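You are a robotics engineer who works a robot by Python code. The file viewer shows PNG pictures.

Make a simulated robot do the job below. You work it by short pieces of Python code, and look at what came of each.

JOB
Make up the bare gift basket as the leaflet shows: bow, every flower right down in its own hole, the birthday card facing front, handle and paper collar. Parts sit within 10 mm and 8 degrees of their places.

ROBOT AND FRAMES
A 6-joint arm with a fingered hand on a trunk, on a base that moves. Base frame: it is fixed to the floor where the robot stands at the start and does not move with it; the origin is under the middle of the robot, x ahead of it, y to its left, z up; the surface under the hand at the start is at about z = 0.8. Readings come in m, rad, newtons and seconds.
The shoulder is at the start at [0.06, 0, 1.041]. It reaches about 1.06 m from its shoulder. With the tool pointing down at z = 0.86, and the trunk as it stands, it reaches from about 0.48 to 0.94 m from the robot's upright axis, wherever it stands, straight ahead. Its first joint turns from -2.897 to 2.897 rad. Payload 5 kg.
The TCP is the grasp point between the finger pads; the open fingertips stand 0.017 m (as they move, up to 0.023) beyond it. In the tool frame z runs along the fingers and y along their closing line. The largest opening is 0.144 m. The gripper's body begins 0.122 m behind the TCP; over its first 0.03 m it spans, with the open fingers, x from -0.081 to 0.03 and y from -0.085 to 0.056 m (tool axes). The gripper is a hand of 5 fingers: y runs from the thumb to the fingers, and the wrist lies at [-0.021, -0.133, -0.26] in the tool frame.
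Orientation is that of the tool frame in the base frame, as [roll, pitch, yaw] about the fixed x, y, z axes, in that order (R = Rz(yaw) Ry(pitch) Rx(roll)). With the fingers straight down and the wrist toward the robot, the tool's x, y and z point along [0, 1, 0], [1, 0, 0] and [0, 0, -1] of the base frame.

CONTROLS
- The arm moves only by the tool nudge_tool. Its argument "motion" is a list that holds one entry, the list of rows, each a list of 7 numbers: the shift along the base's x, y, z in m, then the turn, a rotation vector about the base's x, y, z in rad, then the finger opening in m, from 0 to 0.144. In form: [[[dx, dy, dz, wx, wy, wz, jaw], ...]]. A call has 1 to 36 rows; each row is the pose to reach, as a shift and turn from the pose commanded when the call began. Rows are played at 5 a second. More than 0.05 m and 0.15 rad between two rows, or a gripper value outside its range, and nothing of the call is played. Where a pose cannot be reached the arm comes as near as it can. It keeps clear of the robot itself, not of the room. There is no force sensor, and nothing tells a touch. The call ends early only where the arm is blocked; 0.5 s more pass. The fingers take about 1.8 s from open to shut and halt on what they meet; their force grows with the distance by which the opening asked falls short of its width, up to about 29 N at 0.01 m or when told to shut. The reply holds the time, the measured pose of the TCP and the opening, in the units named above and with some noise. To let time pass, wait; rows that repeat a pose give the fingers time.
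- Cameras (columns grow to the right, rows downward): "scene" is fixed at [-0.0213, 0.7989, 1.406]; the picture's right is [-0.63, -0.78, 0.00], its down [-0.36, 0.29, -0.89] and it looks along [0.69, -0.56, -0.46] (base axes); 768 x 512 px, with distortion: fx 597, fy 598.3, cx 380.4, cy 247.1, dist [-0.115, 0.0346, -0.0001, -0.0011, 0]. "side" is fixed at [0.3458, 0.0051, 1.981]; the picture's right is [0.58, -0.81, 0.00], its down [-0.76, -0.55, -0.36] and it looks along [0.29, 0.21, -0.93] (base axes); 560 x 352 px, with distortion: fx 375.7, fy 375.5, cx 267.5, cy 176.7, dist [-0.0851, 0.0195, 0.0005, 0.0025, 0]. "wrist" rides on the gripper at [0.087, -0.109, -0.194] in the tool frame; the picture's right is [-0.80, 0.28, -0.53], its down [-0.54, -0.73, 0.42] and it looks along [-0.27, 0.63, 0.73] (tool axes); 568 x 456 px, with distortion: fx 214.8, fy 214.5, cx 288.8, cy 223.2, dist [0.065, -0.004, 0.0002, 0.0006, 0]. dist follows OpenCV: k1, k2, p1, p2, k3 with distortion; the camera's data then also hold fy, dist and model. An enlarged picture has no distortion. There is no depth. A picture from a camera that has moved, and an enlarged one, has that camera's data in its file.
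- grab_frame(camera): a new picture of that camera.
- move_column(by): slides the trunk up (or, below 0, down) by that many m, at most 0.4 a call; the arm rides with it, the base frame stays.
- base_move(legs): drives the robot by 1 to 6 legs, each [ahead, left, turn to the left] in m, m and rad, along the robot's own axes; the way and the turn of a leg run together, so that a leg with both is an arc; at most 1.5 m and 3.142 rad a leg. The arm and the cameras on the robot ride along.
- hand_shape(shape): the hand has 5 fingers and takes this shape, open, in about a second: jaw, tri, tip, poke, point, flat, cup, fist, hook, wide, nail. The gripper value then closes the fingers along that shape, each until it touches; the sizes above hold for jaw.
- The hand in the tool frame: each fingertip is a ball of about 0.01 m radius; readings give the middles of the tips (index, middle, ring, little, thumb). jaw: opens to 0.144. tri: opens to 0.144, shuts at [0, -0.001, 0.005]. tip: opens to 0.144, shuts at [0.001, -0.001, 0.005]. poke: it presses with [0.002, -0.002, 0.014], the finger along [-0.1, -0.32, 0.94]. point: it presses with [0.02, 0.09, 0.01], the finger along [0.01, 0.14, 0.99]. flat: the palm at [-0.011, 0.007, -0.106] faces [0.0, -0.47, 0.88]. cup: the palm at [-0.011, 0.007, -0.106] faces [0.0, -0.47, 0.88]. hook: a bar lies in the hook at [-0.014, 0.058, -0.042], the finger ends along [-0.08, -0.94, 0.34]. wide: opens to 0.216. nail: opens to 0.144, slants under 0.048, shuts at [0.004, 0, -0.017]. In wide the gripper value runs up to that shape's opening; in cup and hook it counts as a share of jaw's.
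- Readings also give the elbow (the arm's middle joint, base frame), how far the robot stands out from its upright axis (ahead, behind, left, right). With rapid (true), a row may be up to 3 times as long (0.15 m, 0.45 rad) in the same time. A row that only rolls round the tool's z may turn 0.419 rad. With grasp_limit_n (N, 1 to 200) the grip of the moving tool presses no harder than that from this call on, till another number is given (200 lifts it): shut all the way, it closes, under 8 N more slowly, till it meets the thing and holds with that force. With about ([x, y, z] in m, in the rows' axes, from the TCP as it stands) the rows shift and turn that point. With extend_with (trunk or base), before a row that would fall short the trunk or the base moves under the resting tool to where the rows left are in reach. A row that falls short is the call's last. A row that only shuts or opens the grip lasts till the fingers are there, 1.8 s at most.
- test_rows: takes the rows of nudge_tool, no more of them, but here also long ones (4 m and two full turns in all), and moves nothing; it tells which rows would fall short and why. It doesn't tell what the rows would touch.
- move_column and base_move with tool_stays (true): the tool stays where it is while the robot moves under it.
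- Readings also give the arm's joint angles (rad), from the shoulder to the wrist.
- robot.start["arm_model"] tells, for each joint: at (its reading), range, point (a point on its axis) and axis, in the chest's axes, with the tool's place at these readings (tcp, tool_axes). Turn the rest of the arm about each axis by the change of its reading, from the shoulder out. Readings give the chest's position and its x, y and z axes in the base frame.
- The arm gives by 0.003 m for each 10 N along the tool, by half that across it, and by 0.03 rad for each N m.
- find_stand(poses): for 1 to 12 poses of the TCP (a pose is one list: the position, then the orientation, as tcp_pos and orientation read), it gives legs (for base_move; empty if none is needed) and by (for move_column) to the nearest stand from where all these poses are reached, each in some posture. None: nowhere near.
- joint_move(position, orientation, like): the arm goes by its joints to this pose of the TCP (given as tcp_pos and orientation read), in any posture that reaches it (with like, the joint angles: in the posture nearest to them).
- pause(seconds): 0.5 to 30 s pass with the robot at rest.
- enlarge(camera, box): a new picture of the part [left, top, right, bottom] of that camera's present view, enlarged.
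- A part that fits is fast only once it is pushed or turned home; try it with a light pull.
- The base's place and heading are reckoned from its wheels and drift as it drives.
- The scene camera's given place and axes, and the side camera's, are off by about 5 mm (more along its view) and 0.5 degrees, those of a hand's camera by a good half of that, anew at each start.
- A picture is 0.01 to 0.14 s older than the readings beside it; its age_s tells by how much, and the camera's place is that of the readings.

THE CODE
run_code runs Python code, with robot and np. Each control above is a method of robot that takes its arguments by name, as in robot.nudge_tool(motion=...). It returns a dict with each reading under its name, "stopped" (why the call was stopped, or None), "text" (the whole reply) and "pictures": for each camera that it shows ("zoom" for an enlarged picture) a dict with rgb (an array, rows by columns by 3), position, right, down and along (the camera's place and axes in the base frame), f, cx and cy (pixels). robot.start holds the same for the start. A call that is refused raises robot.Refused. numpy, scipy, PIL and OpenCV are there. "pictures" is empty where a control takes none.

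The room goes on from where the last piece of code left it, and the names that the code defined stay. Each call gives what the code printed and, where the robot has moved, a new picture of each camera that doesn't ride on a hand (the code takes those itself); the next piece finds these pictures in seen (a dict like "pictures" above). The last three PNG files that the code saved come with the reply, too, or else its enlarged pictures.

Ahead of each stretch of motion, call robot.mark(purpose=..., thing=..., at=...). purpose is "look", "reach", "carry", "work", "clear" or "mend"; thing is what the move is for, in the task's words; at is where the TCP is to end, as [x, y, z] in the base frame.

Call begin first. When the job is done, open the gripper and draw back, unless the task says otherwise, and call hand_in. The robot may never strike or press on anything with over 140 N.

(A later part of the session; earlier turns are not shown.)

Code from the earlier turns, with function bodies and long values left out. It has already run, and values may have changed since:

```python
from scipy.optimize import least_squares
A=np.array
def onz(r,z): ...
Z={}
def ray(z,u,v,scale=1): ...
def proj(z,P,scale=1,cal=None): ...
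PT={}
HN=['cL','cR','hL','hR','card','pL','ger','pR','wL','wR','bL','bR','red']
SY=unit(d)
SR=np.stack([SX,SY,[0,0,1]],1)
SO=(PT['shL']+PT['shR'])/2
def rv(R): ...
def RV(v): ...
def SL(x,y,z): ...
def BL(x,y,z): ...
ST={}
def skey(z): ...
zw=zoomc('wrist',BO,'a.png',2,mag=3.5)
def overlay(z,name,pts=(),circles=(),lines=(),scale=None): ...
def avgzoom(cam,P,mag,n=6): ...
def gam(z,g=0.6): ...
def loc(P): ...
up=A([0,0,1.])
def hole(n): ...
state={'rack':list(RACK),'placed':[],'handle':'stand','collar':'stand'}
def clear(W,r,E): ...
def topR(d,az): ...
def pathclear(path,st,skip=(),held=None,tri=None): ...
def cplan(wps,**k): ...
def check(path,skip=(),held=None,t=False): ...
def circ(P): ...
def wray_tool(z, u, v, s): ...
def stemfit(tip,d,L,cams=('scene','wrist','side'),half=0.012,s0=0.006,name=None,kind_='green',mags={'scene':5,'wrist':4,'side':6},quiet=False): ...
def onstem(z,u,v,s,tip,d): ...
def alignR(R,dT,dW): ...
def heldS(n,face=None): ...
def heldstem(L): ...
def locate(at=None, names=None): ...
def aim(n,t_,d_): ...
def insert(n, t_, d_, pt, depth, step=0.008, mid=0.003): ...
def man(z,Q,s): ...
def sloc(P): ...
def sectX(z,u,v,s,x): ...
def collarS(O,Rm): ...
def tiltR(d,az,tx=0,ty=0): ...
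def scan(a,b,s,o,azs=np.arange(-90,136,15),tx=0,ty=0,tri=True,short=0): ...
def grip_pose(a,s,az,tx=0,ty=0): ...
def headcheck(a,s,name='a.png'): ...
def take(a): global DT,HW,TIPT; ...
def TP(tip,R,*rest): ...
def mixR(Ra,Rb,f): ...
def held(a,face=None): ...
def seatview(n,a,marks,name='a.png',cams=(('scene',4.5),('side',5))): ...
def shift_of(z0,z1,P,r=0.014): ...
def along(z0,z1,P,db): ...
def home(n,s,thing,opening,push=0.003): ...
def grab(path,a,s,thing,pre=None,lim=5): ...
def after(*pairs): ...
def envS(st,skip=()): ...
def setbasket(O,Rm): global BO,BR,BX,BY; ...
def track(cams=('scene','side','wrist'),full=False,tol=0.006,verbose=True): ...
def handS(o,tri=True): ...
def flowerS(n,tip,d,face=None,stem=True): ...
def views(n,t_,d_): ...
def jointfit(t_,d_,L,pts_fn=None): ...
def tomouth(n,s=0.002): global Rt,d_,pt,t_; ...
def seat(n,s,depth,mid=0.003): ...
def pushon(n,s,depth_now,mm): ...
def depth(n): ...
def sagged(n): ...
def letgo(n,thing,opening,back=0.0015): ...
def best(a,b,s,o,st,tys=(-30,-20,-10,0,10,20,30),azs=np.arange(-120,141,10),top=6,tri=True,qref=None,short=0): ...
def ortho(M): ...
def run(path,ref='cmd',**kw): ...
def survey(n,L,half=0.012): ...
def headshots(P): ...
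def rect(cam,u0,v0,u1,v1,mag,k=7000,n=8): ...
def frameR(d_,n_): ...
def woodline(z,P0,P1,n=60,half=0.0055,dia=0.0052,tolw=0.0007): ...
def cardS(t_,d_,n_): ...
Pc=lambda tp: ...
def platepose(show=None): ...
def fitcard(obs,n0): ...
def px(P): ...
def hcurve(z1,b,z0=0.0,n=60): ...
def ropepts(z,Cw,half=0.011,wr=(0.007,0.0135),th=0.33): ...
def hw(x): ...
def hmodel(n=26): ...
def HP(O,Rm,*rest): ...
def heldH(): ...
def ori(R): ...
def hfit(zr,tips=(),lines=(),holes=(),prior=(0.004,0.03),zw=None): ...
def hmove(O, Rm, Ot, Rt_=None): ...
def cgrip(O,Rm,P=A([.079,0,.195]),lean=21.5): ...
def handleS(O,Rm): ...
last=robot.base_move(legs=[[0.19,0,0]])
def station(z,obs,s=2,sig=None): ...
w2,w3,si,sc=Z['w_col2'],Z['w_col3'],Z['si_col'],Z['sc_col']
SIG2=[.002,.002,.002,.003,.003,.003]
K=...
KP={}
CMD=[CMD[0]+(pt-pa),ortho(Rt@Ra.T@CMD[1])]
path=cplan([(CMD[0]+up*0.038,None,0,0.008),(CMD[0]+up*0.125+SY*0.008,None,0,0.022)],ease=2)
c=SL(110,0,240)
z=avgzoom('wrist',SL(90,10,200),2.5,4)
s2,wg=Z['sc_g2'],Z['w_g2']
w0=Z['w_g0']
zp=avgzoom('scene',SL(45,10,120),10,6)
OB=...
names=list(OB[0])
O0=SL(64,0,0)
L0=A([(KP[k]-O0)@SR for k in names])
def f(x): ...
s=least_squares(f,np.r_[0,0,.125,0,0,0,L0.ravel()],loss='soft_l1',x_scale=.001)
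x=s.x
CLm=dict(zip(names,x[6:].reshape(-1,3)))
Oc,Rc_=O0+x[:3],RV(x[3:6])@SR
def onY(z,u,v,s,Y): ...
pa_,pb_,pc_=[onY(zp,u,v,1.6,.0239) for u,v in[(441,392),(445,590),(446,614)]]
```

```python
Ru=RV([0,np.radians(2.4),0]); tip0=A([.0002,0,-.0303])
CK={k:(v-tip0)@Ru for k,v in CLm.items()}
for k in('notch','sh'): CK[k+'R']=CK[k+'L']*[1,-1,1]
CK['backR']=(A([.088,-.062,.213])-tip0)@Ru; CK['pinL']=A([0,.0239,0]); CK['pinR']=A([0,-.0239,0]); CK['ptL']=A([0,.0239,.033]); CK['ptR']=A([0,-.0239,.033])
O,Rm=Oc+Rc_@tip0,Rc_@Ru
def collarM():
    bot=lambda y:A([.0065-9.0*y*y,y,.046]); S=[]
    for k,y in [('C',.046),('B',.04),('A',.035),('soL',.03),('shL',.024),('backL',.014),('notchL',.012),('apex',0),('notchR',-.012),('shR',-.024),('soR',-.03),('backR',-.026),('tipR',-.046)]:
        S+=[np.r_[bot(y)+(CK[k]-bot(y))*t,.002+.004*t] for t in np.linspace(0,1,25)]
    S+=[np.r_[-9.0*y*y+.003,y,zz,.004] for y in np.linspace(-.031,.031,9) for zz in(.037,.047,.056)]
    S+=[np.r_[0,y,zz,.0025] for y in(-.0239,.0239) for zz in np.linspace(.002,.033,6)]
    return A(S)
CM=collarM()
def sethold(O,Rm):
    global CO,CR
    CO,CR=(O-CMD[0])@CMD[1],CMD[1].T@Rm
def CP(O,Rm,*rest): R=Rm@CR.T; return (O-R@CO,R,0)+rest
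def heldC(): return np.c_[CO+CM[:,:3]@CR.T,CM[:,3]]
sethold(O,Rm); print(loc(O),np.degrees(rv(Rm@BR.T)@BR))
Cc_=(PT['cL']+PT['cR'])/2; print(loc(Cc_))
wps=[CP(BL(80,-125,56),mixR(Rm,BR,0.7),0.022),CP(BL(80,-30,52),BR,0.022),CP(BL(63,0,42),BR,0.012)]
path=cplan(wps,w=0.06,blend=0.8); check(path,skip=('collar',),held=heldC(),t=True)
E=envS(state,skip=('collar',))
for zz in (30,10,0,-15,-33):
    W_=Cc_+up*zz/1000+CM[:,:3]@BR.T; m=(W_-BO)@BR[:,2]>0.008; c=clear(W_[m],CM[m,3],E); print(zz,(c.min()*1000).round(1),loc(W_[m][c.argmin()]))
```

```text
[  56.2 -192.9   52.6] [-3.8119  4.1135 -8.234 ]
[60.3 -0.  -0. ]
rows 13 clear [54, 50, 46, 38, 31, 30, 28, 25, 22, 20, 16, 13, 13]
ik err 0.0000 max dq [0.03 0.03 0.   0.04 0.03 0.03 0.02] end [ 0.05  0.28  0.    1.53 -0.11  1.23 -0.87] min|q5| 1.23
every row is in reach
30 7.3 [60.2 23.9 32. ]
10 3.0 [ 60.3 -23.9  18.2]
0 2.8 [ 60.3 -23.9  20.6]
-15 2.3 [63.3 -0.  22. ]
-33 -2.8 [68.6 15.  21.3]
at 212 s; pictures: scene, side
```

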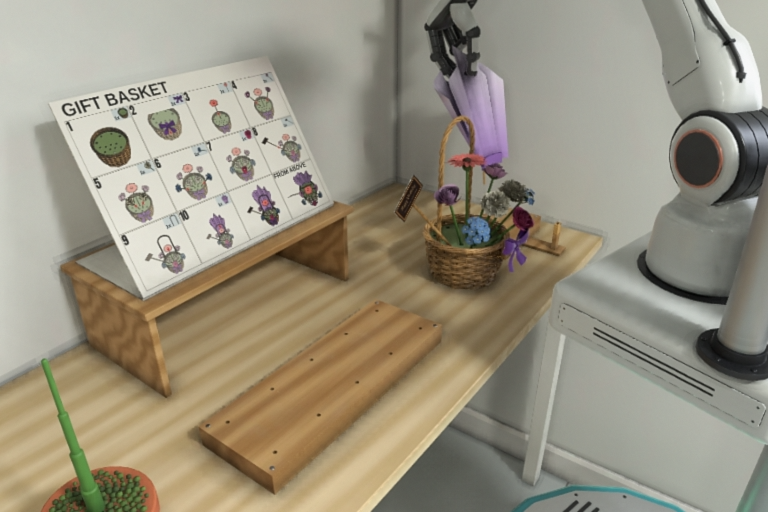

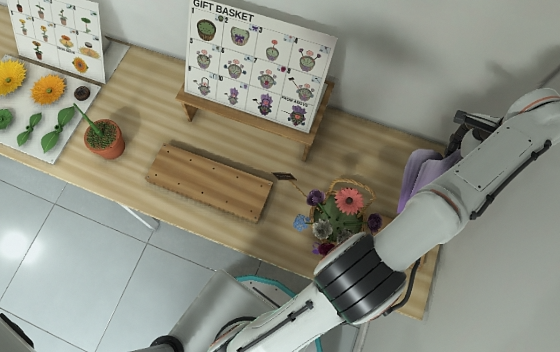

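```python
wps=[CP(BL(82,-125,56),mixR(Rm,BR,0.7),0.02),CP(BL(82,-30,52),BR,0.02),CP(BL(69,0,45),BR,0.012)]
path=cplan(wps,w=0.06,blend=0.8,ease=2.5); check(path,skip=('collar',),held=heldC())
r=run(path); print(last['fingertips'])
def cnow(): return CMD[0]+CMD[1]@CO,CMD[1]@CR
def cshots():
    global zs_,zp,zw
    O,Rm=cnow(); pts=[O+Rm@v for v in CK.values()]
    zs_=avgzoom('scene',O+Rm@A([.04,0,.16]),3.2,4); zp=avgzoom('scene',BL(55,0,35),9,4); zw=avgzoom('wrist',O+Rm@A([.01,0,.08]),2.8,4)
    overlay(gam(zs_,.85),'a.png',pts=pts,scale=1.8); overlay(gam(zp,.8),'b.png',pts=pts+[PT['cL'],PT['cR']],scale=1.6); overlay(gam(zw,.85),'c.png',pts=pts+[PT[n] for n in HN],scale=2)
cshots()
```

```text
rows 14 clear [53, 51, 49, 44, 36, 32, 33, 28, 25, 23, 21, 18, 17, 17]
ik err 0.0000 max dq [0.03 0.03 0.   0.04 0.03 0.02 0.02] end [ 0.05  0.3   0.    1.5  -0.12  1.25 -0.87] min|q5| 1.25
t 215.5 p [0.8324, 0.0292, 1.1608] o [-2.836, -0.067, 1.979] open 0.0121 tips [0.0121, 0.0204, 0.0052] [0.0019, -0.0199, 0.0034] q [0.051, 0.309, 0.0, 1.484, -0.12, 1.269, -0.881] chest [0.1911, -0.0006, 1.175]  
  err mm [-0.   0.7 -0.7] mrad [ 4. 12.  5.] | meas-cmd [-0.   0.7 -0.7] [ 4. 12.  5.] rows 14
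[[0.0121, 0.0204, 0.0052], [-0.0122, 0.0062, 0.0049], [-0.0354, -0.0065, -0.0887], [-0.0512, -0.0097, -0.0962], [0.0019, -0.0199, 0.0034]]
at 216 s; pictures: scene, side, a.png, b.png, c.png
```

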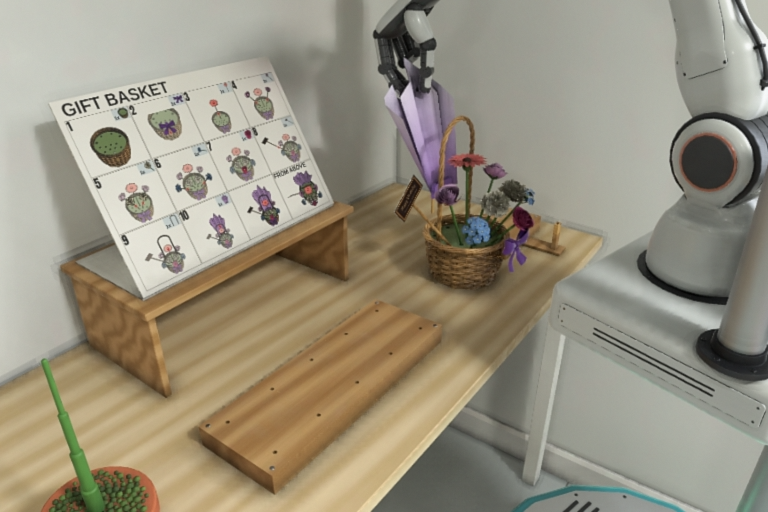

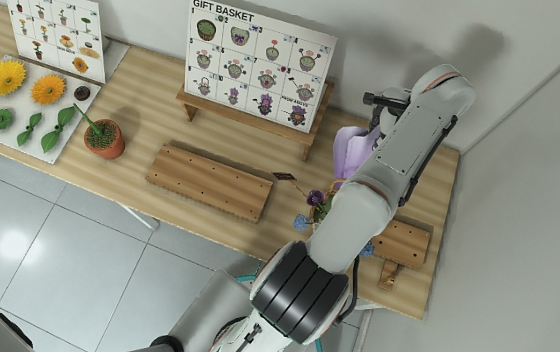

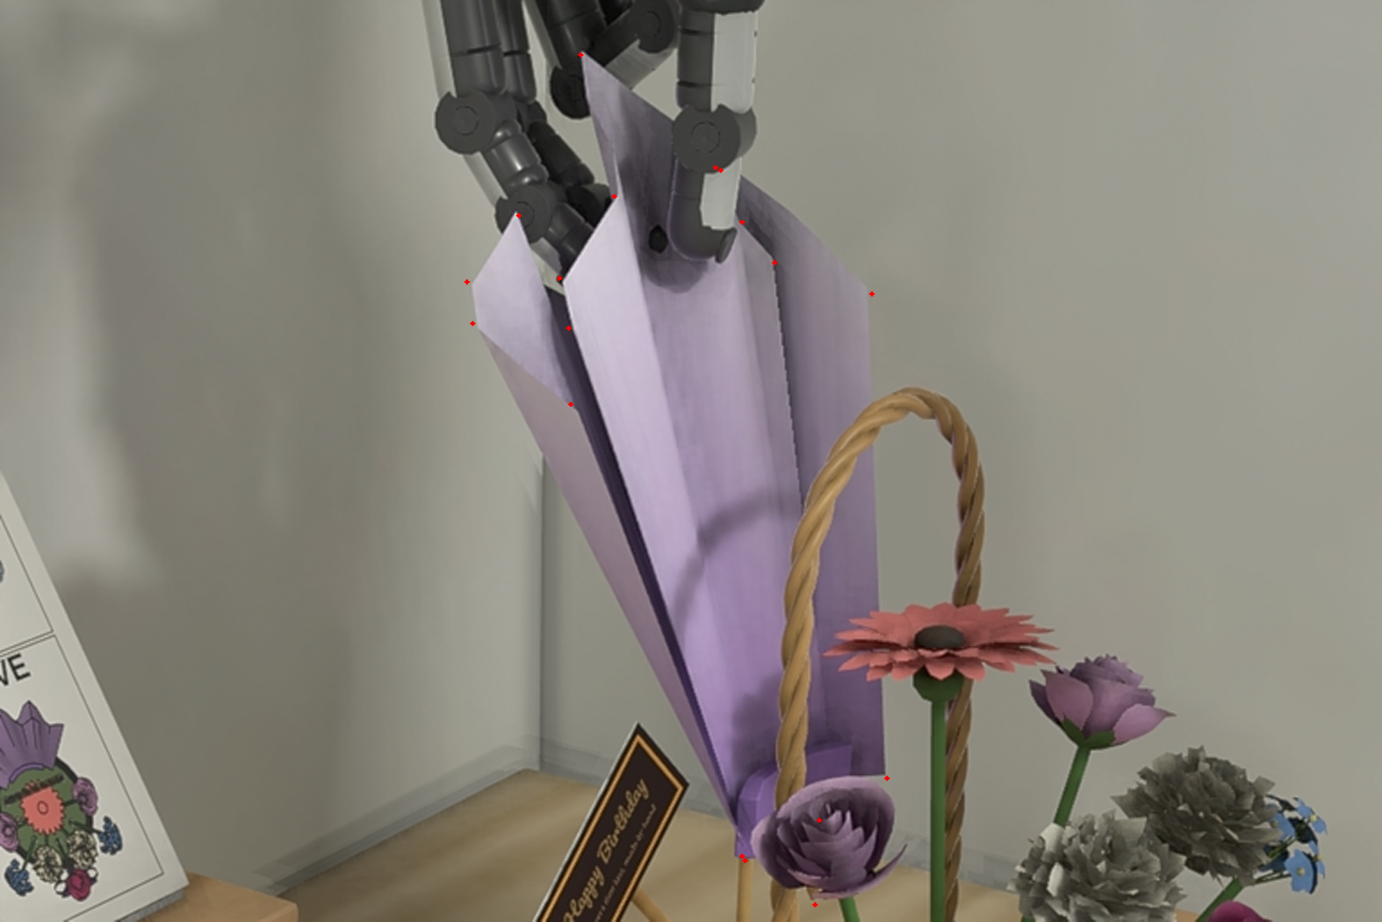

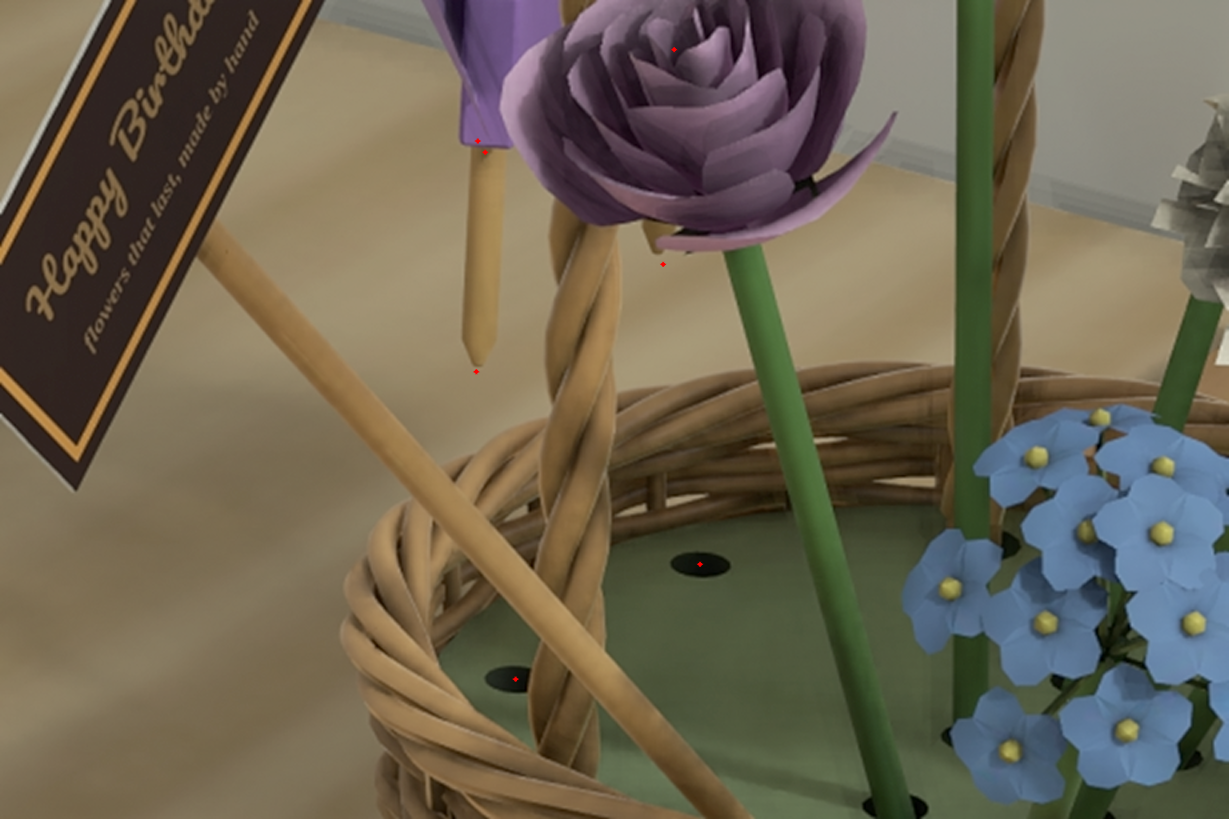

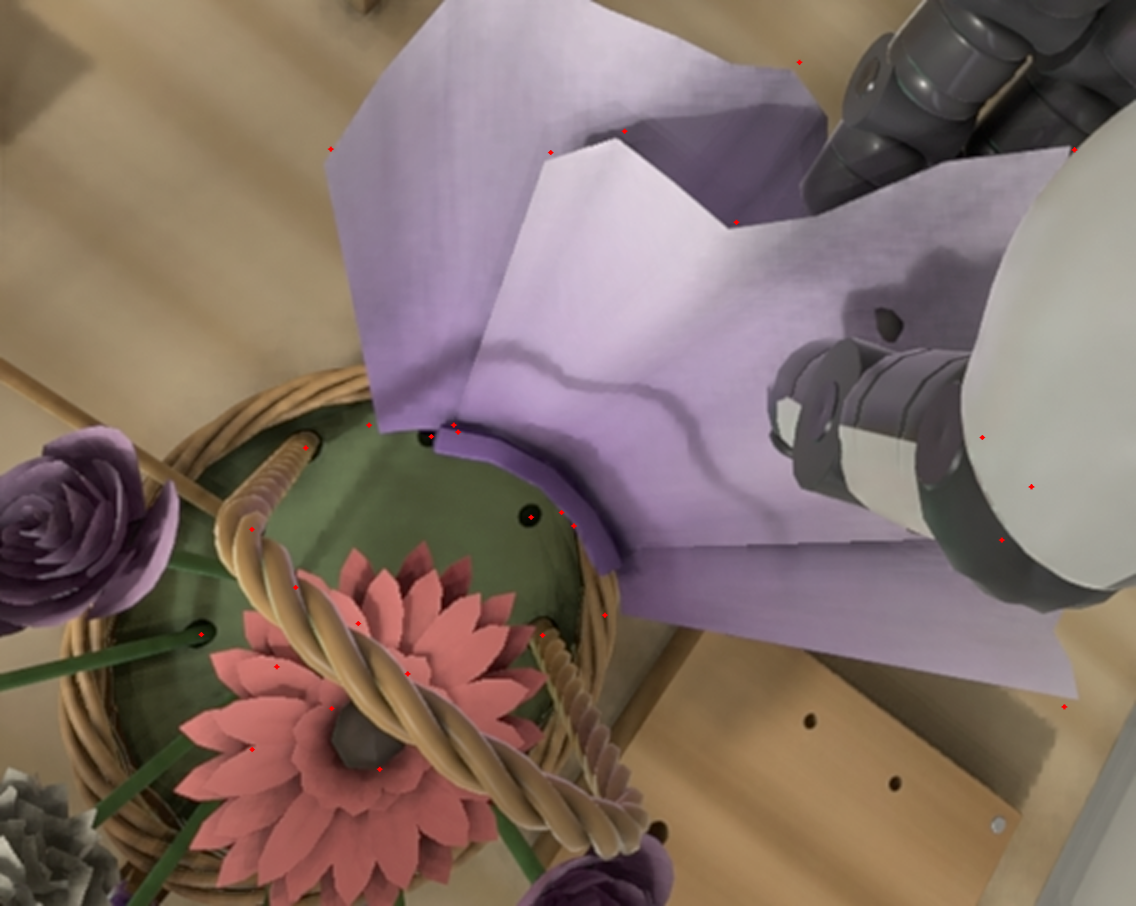

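```python
def cfit(obs,holes=(),zw=None):
    O,Rm=cnow(); key=skey(zw) if zw else None; c=A([.05,0,.13])
    def f(x):
        if key: ST[key]=x[6:]
        R_=RV(x[3:6])@Rm; O_=O+Rm@c+x[:3]-R_@c
        r=[(proj(z,O_+R_@CK[k],s)-[u,v])/s/(0.6 if k.startswith(('pin','pt')) else 1.2) for z,k,u,v,s in obs]+[(proj(zw,PT[n],2)-[u,v])/2/0.4 for n,u,v in holes]
        return np.r_[np.ravel(r),x[:3]/0.01,x[3:6]/0.06,x[6:]/SIG2]
    s=least_squares(f,np.zeros(12),loss='soft_l1',x_scale=.001); x=s.x; f(x); R_=RV(x[3:6])@Rm; O_=O+Rm@c+x[:3]-R_@c
    print('res',s.fun[:-12].round(1),'station',(x[6:]*1000).round(1)); print('pins',loc(O_+R_@CK['pinL']),loc(O_+R_@CK['pinR']),'tilt',np.degrees(rv(R_@BR.T)@BR).round(2))
    return O_,R_
obs=[(zs_,k,u,v,1.8) for k,u,v in[('apex',583,51),('backL',517,212),('A',474,286),('B',478,328),('C',578,409),('shL',564,281),('notchL',617,197),('tipR',867,293),('soR',774,259),('botR',886,773)]]
obs+=[(zp,'pinL',478,365,1.6),(zp,'pinR',660,254,1.6),(zp,'ptL',487,147,1.6)]
obs+=[(zw,k,u,v,2) for k,u,v in[('C',325,162),('botL',379,432),('botR',620,613),('tipR',1077,697),('soL',546,161),('shL',617,138),('notchL',729,228),('apex',1071,146),('backL',795,70)]]
O,Rm=cfit(obs,[('cR',529,515),('cL',428,437),('bL',200,633),('sBR',998,825)],zw)
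print(loc(PT['cL']),loc(PT['cR']))
```

```text
res [-0.7  1.4  1.9  1.8 -0.9 -0.9  0.3 -0.8 -0.1 -0.7 -0.3 -0.7  0.2  0.1  0.5 -1.1 -0.6  0.6 -0.6  0.6  0.4 -0.2 -1.4 -0.2  1.6  0.4  0.4 -0.1  0.3
 -1.3 -0.1 -0.5 -0.6  0.9 -0.1 -0.4  0.7 -0.2  1.  -0.  -1.1  1.3 -1.1 -2.4  0.7  0.8  1.4 -2.2 -0.9  1.7 -0.5 -0.1] station [ 0.6 -0.1  1.2 -2.8  0.4  3.2]
pins [71.3 19.8 43.9] [ 72.3 -28.   44.3] tilt [-0.46 -0.67  1.2 ]
[60.3 24.  -0. ] [ 60.3 -24.   -0. ]
at 216 s; pictures: none, as the robot has not moved
```

```python
sethold(O,Rm)
path=cplan([CP(Cc_-BX*0.001+up*0.036,BR,0.007),CP(Cc_-BX*0.0005+up*0.006,BR,0.009)],blend=0.5,ease=1.6); check(path,skip=('collar',),held=heldC())
r=run(path); print(last['fingertips']); cshots()
```

```text
rows 7 clear [15, 12, 9, 5, 3, 3, 3]
ik err 0.0000 max dq [0.   0.01 0.   0.02 0.01 0.02 0.01] end [ 0.05  0.3   0.    1.59 -0.07  1.15 -0.84] min|q5| 1.15
t 217.2 p [0.8243, 0.0296, 1.1216] o [-2.829, -0.072, 1.964] open 0.0121 tips [0.0121, 0.0204, 0.0052] [0.0019, -0.0199, 0.0034] q [0.056, 0.305, 0.0, 1.583, -0.072, 1.162, -0.857] chest [0.1911, -0.0006, 1.175]  
  err mm [ 1.1  2.5 -1. ] mrad [ 1.  7. 12.] | meas-cmd [ 1.1  2.5 -1. ] [ 1.  7. 12.] rows 7
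[[0.0121, 0.0204, 0.0052], [-0.0122, 0.0062, 0.0049], [-0.0354, -0.0065, -0.0887], [-0.0512, -0.0097, -0.0962], [0.0019, -0.0199, 0.0034]]
at 217 s; pictures: scene, side, a.png, b.png, c.png
```

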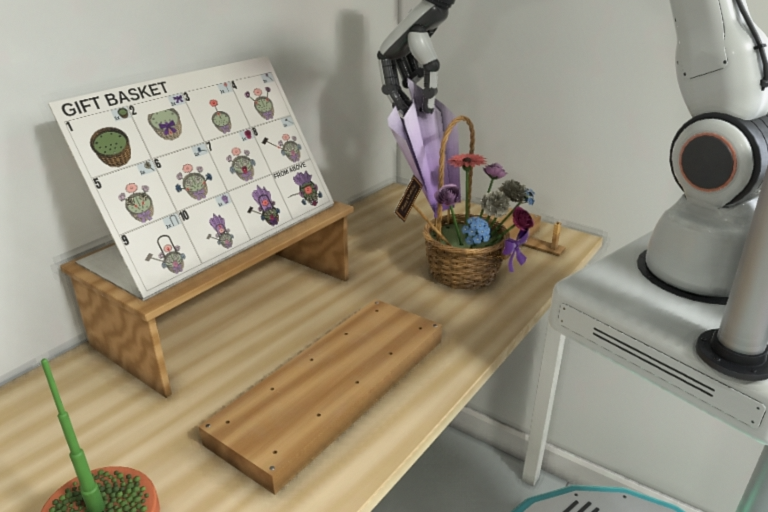

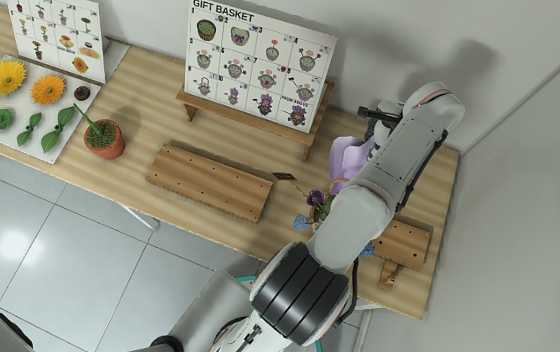

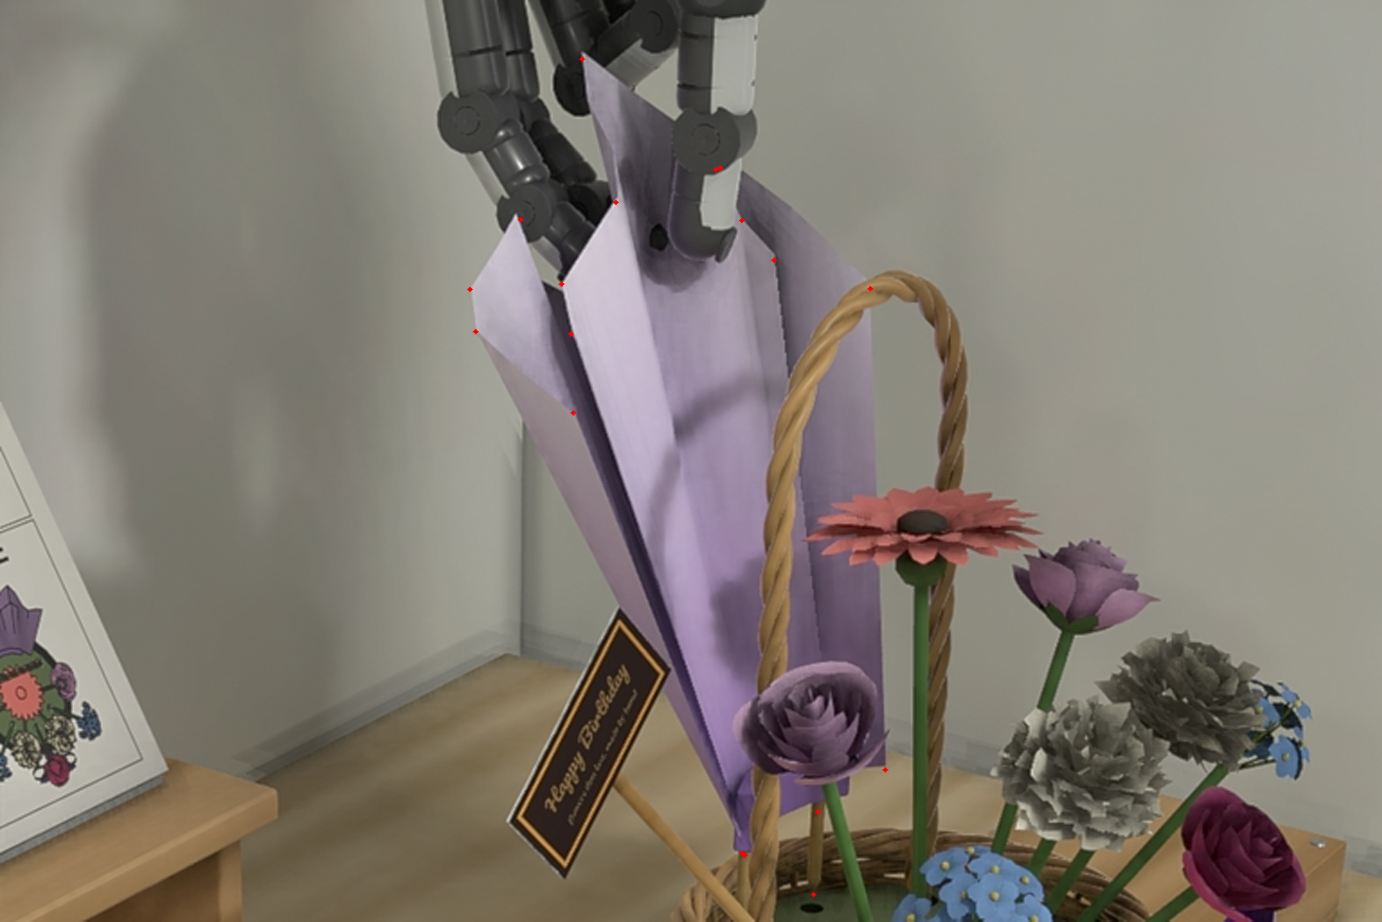

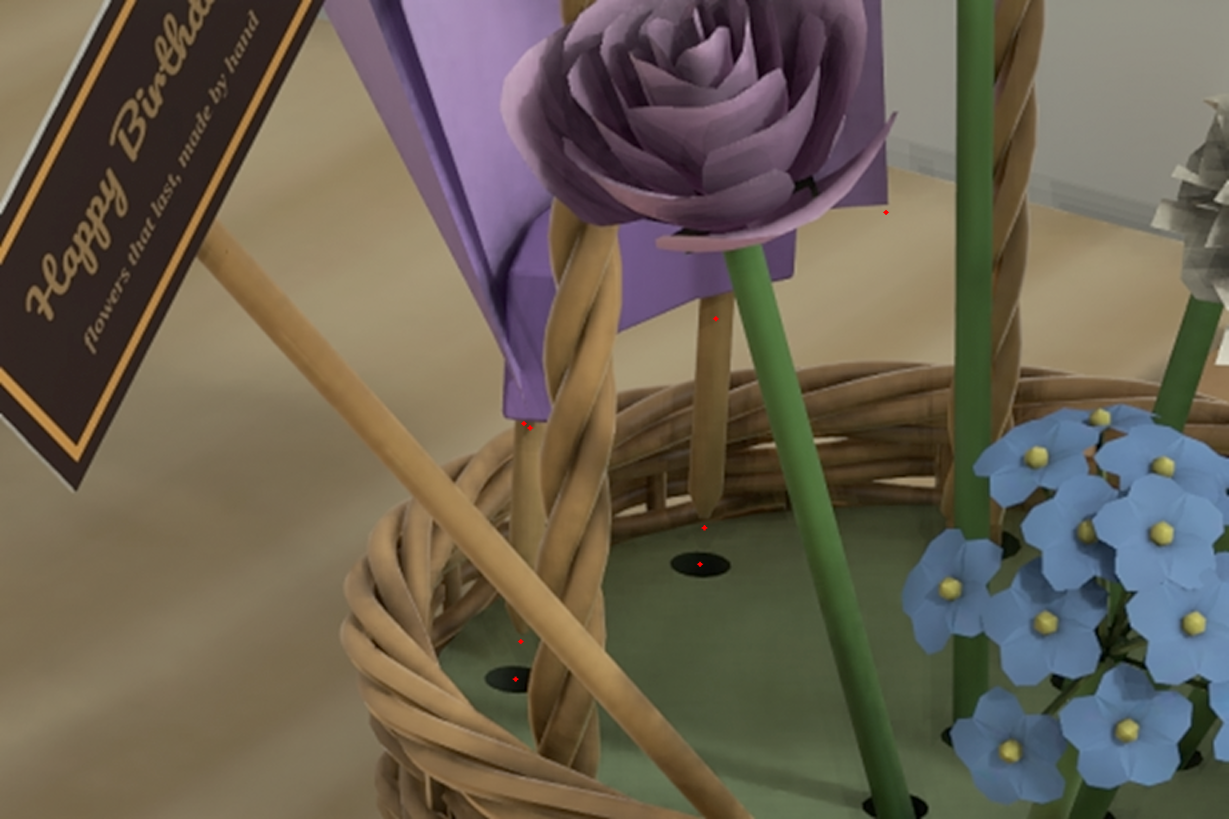

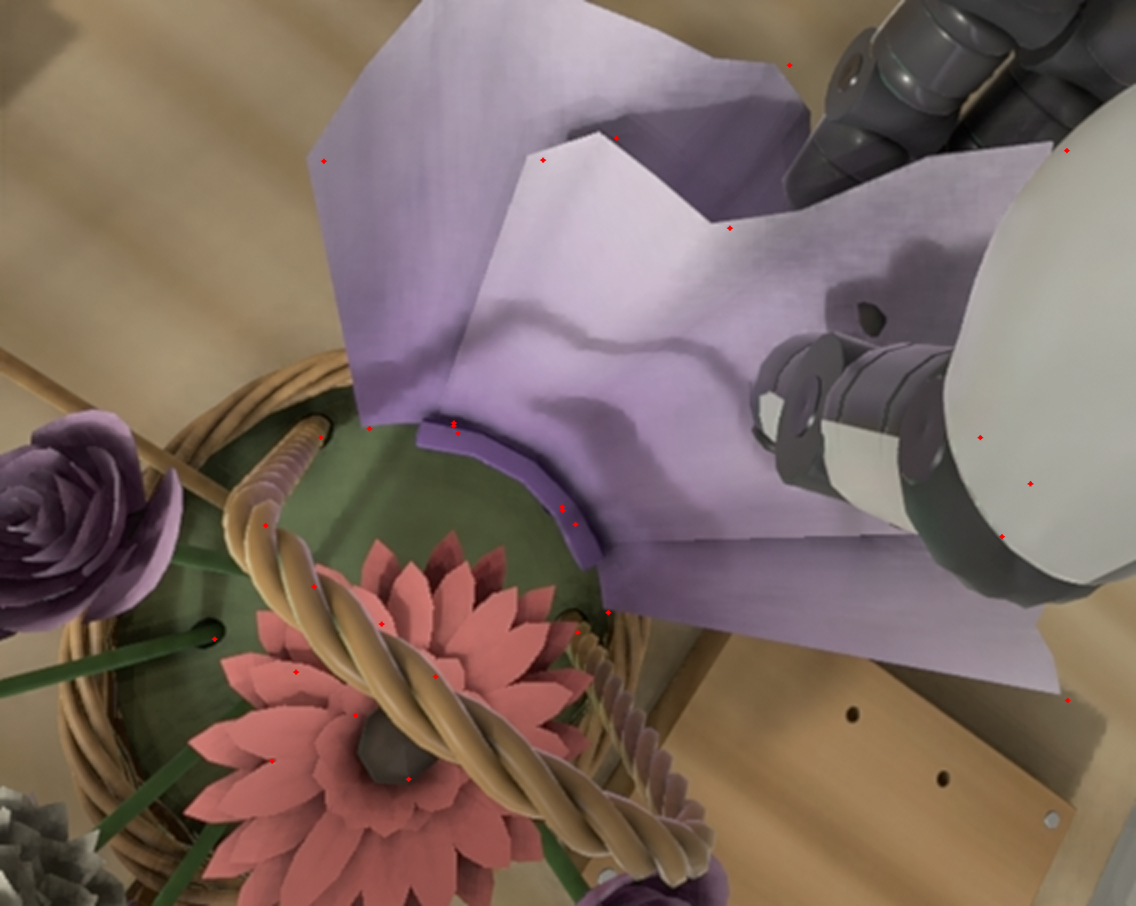

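```python
obs=[(zs_,k,u,v,1.8) for k,u,v in[('apex',583,52),('backL',517,213),('A',471,287),('B',476,330),('C',574,412),('shL',563,282),('notchL',616,199),('soR',776,259)]]
obs+=[(zp,'pinR',705,517,1.6),(zp,'ptL',530,420,1.6),(zp,'botR',887,204,1.6)]
obs+=[(zw,k,u,v,2) for k,u,v in[('C',307,158),('botL',362,427),('botR',603,608),('tipR',1060,693),('soL',528,156),('shL',599,132),('notchL',711,222),('apex',1052,142),('backL',777,64)]]
O,Rm=cfit(obs,[('bL',208,633),('sBR',1051,820),('hL',314,433),('hR',574,627)],zw)
print([sloc(onz(ray(zw,u,v,2),SO[2])) for u,v in[(852,714),(943,779)]])
z3=avgzoom('side',O+Rm@A([.04,.06,.14]),5,4); overlay(gam(z3,.9),'a.png',pts=[O+Rm@v for v in CK.values()],scale=2)
```

```text
res [-0.2  1.2  1.9  1.4 -0.2 -0.1  0.2 -0.3  0.2 -0.4 -0.4 -0.4  0.3  0.  -0.8 -1.6 -0.5  0.6  1.1 -0.1 -0.3 -0.9  0.1 -0.6  0.5 -1.   0.2  0.1 -0.1
  1.5 -0.2 -0.5  0.5  0.   0.8  0.3 -0.4  0.5 -1.  -2.3  0.4  1.3  0.  -0.3  0.6 -0.5 -2.9  0.3] station [ 1.1  0.6 -0.1 -2.2  1.9 -0.1]
pins [59.9 23.4  7. ] [ 60.  -24.4   7.3] tilt [-0.32 -0.31  0.14]
[array([65.1, 24.4,  0. ]), array([ 65.1, -24. ,   0. ])]
at 217 s; pictures: a.png
```

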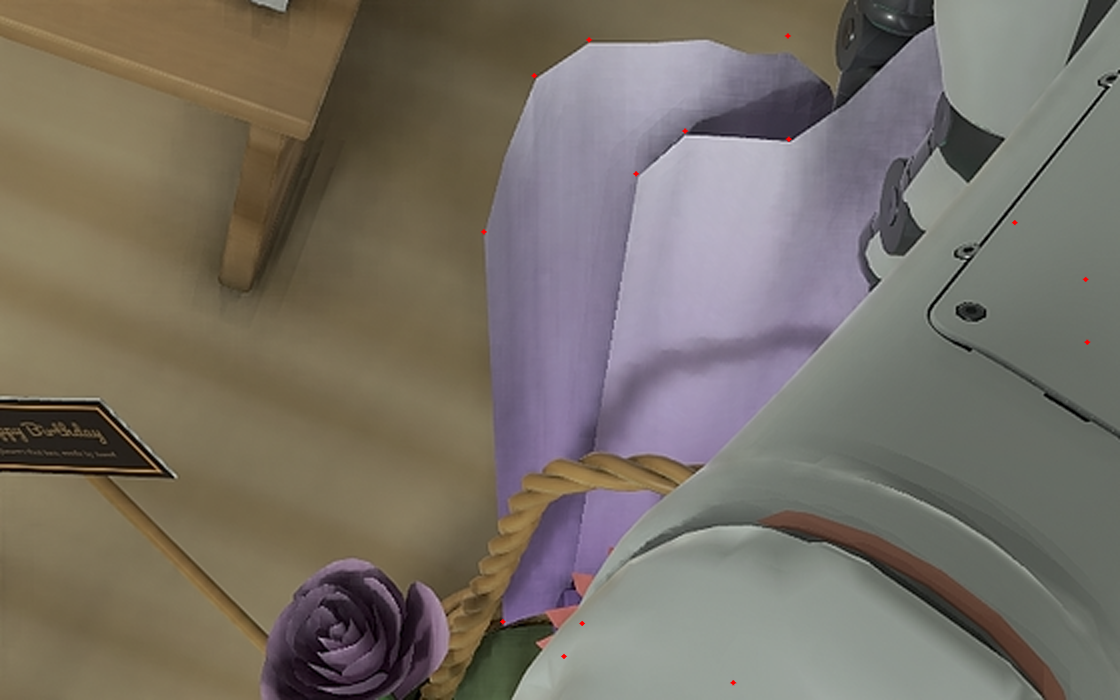

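```python
sethold(O,Rm)
path=cplan([CP(Cc_+up*0.001,BR,0.004),CP(Cc_-up*0.035,BR,0.007)],blend=0.3,ease=1.6); r=run(path); print(last['fingertips']); cshots()
```

```text
t 219.3 p [0.8251, 0.0287, 1.0806] o [-2.828, -0.072, 1.952] open 0.0123 tips [0.0121, 0.0204, 0.0052] [0.0019, -0.0199, 0.0034] q [0.056, 0.344, 0.0, 1.637, -0.023, 1.054, -0.841] chest [0.1911, -0.0005, 1.175]  
  err mm [0.1 2.3 0.6] mrad [-3.  1.  2.] | meas-cmd [0.1 2.3 0.6] [-3.  1.  2.] rows 9
[[0.0121, 0.0204, 0.0052], [-0.0122, 0.0062, 0.0049], [-0.0354, -0.0065, -0.0887], [-0.0512, -0.0097, -0.0962], [0.0019, -0.0199, 0.0034]]
at 219 s; pictures: scene, side, a.png, b.png, c.png
```

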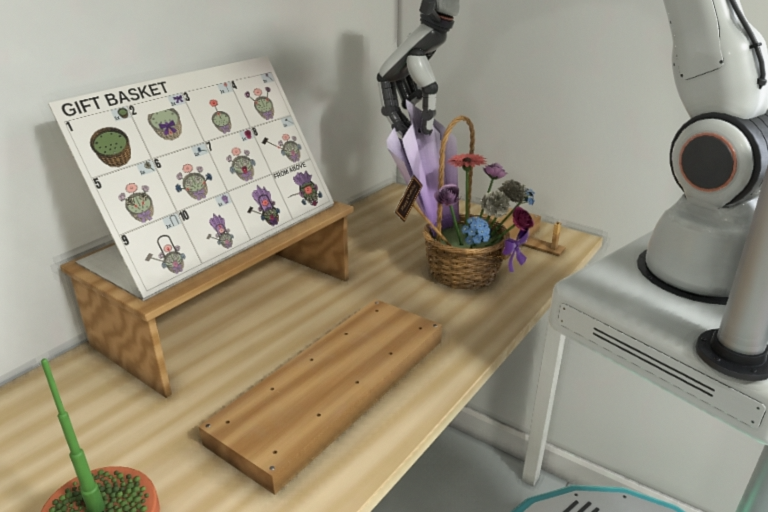

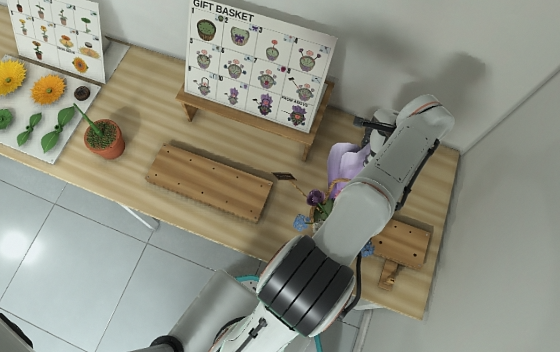

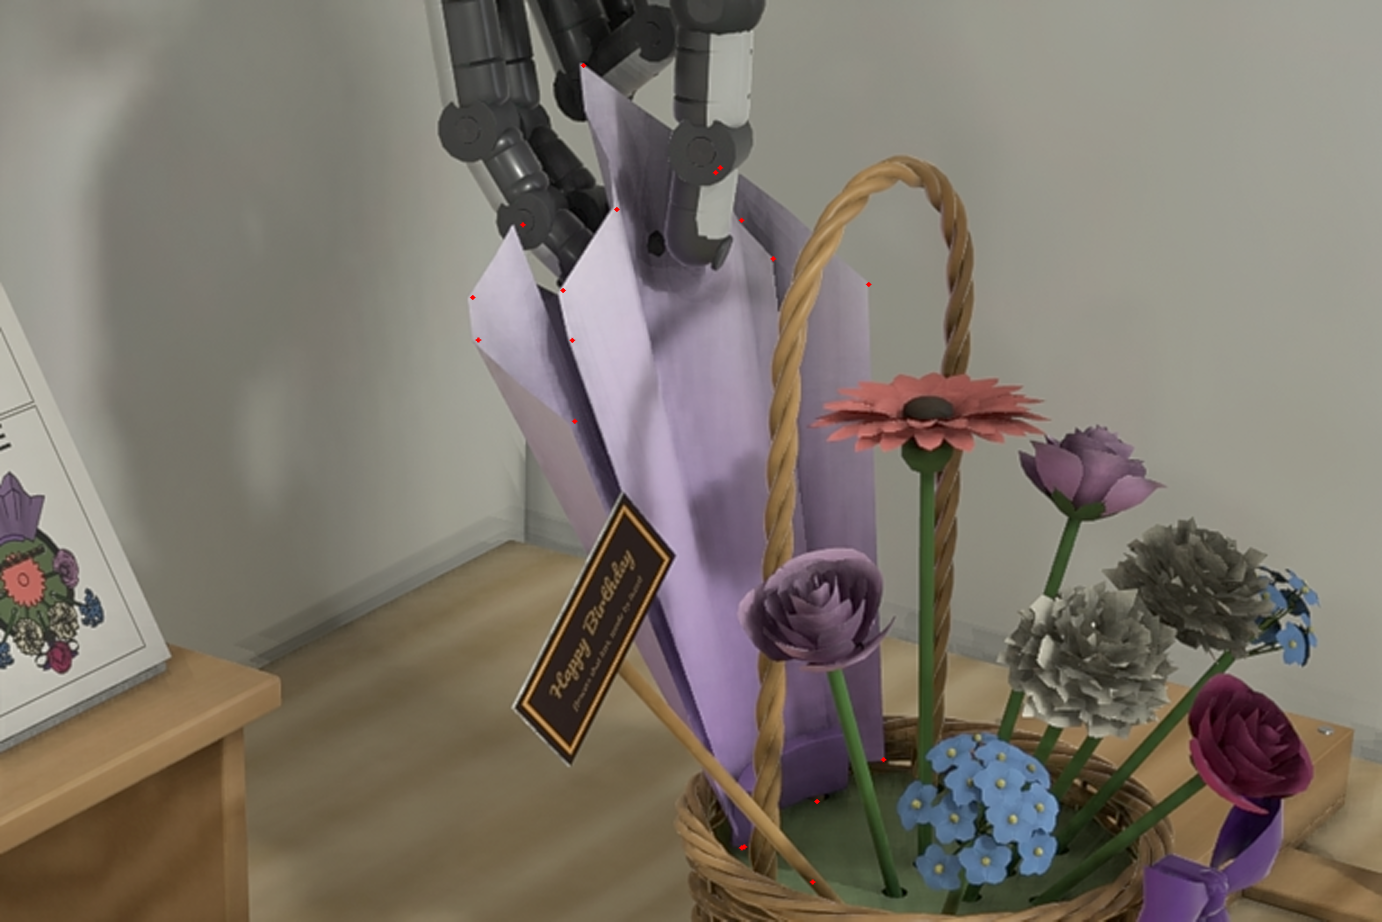

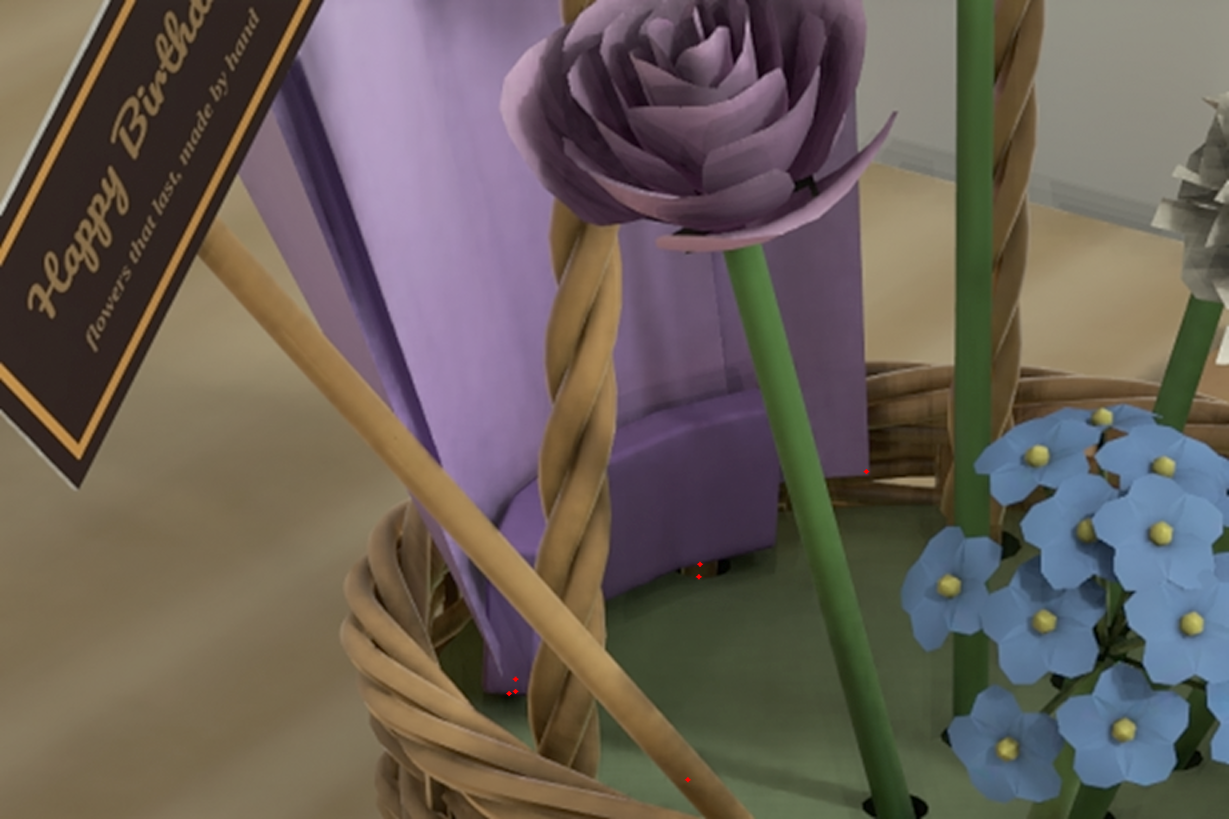

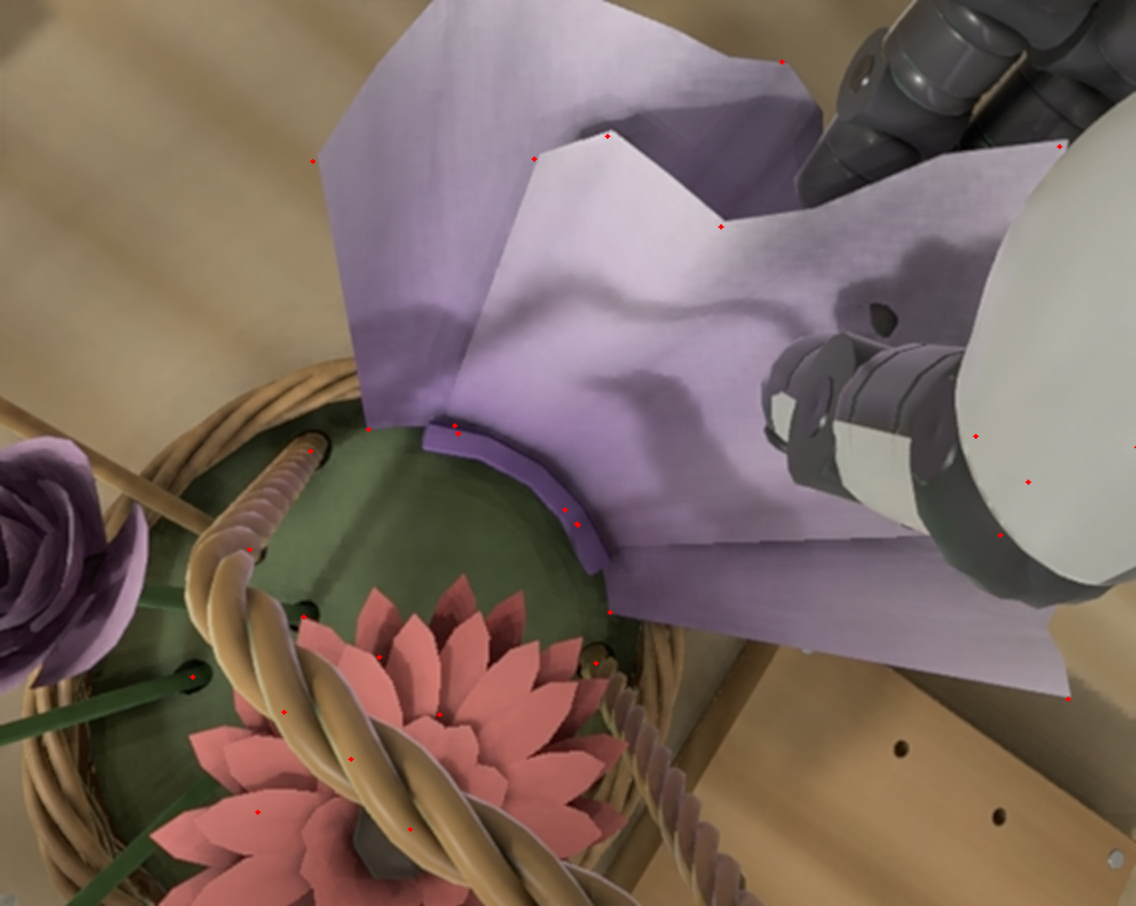

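```python
robot.mark(purpose='clear',thing='paper collar',at=(CMD[0]-CMD[1][:,2]*0.1).tolist())
run([(CMD[0],CMD[1],0.068)]); cshots()
```

```text
t 221.0 p [0.8251, 0.0285, 1.0804] o [-2.824, -0.083, 1.952] open 0.0719 tips [0.0134, 0.0518, 0.0051] [-0.0001, -0.0457, 0.0044] q [0.059, 0.351, 0.0, 1.63, -0.019, 1.065, -0.85] chest [0.1909, -0.0006, 1.175]  
  err mm [0.1 2.1 0.4] mrad [5. 9. 2.] | meas-cmd [0.1 2.1 0.4] [5. 9. 2.] rows 1
at 221 s; pictures: scene, side, a.png, b.png, c.png
```

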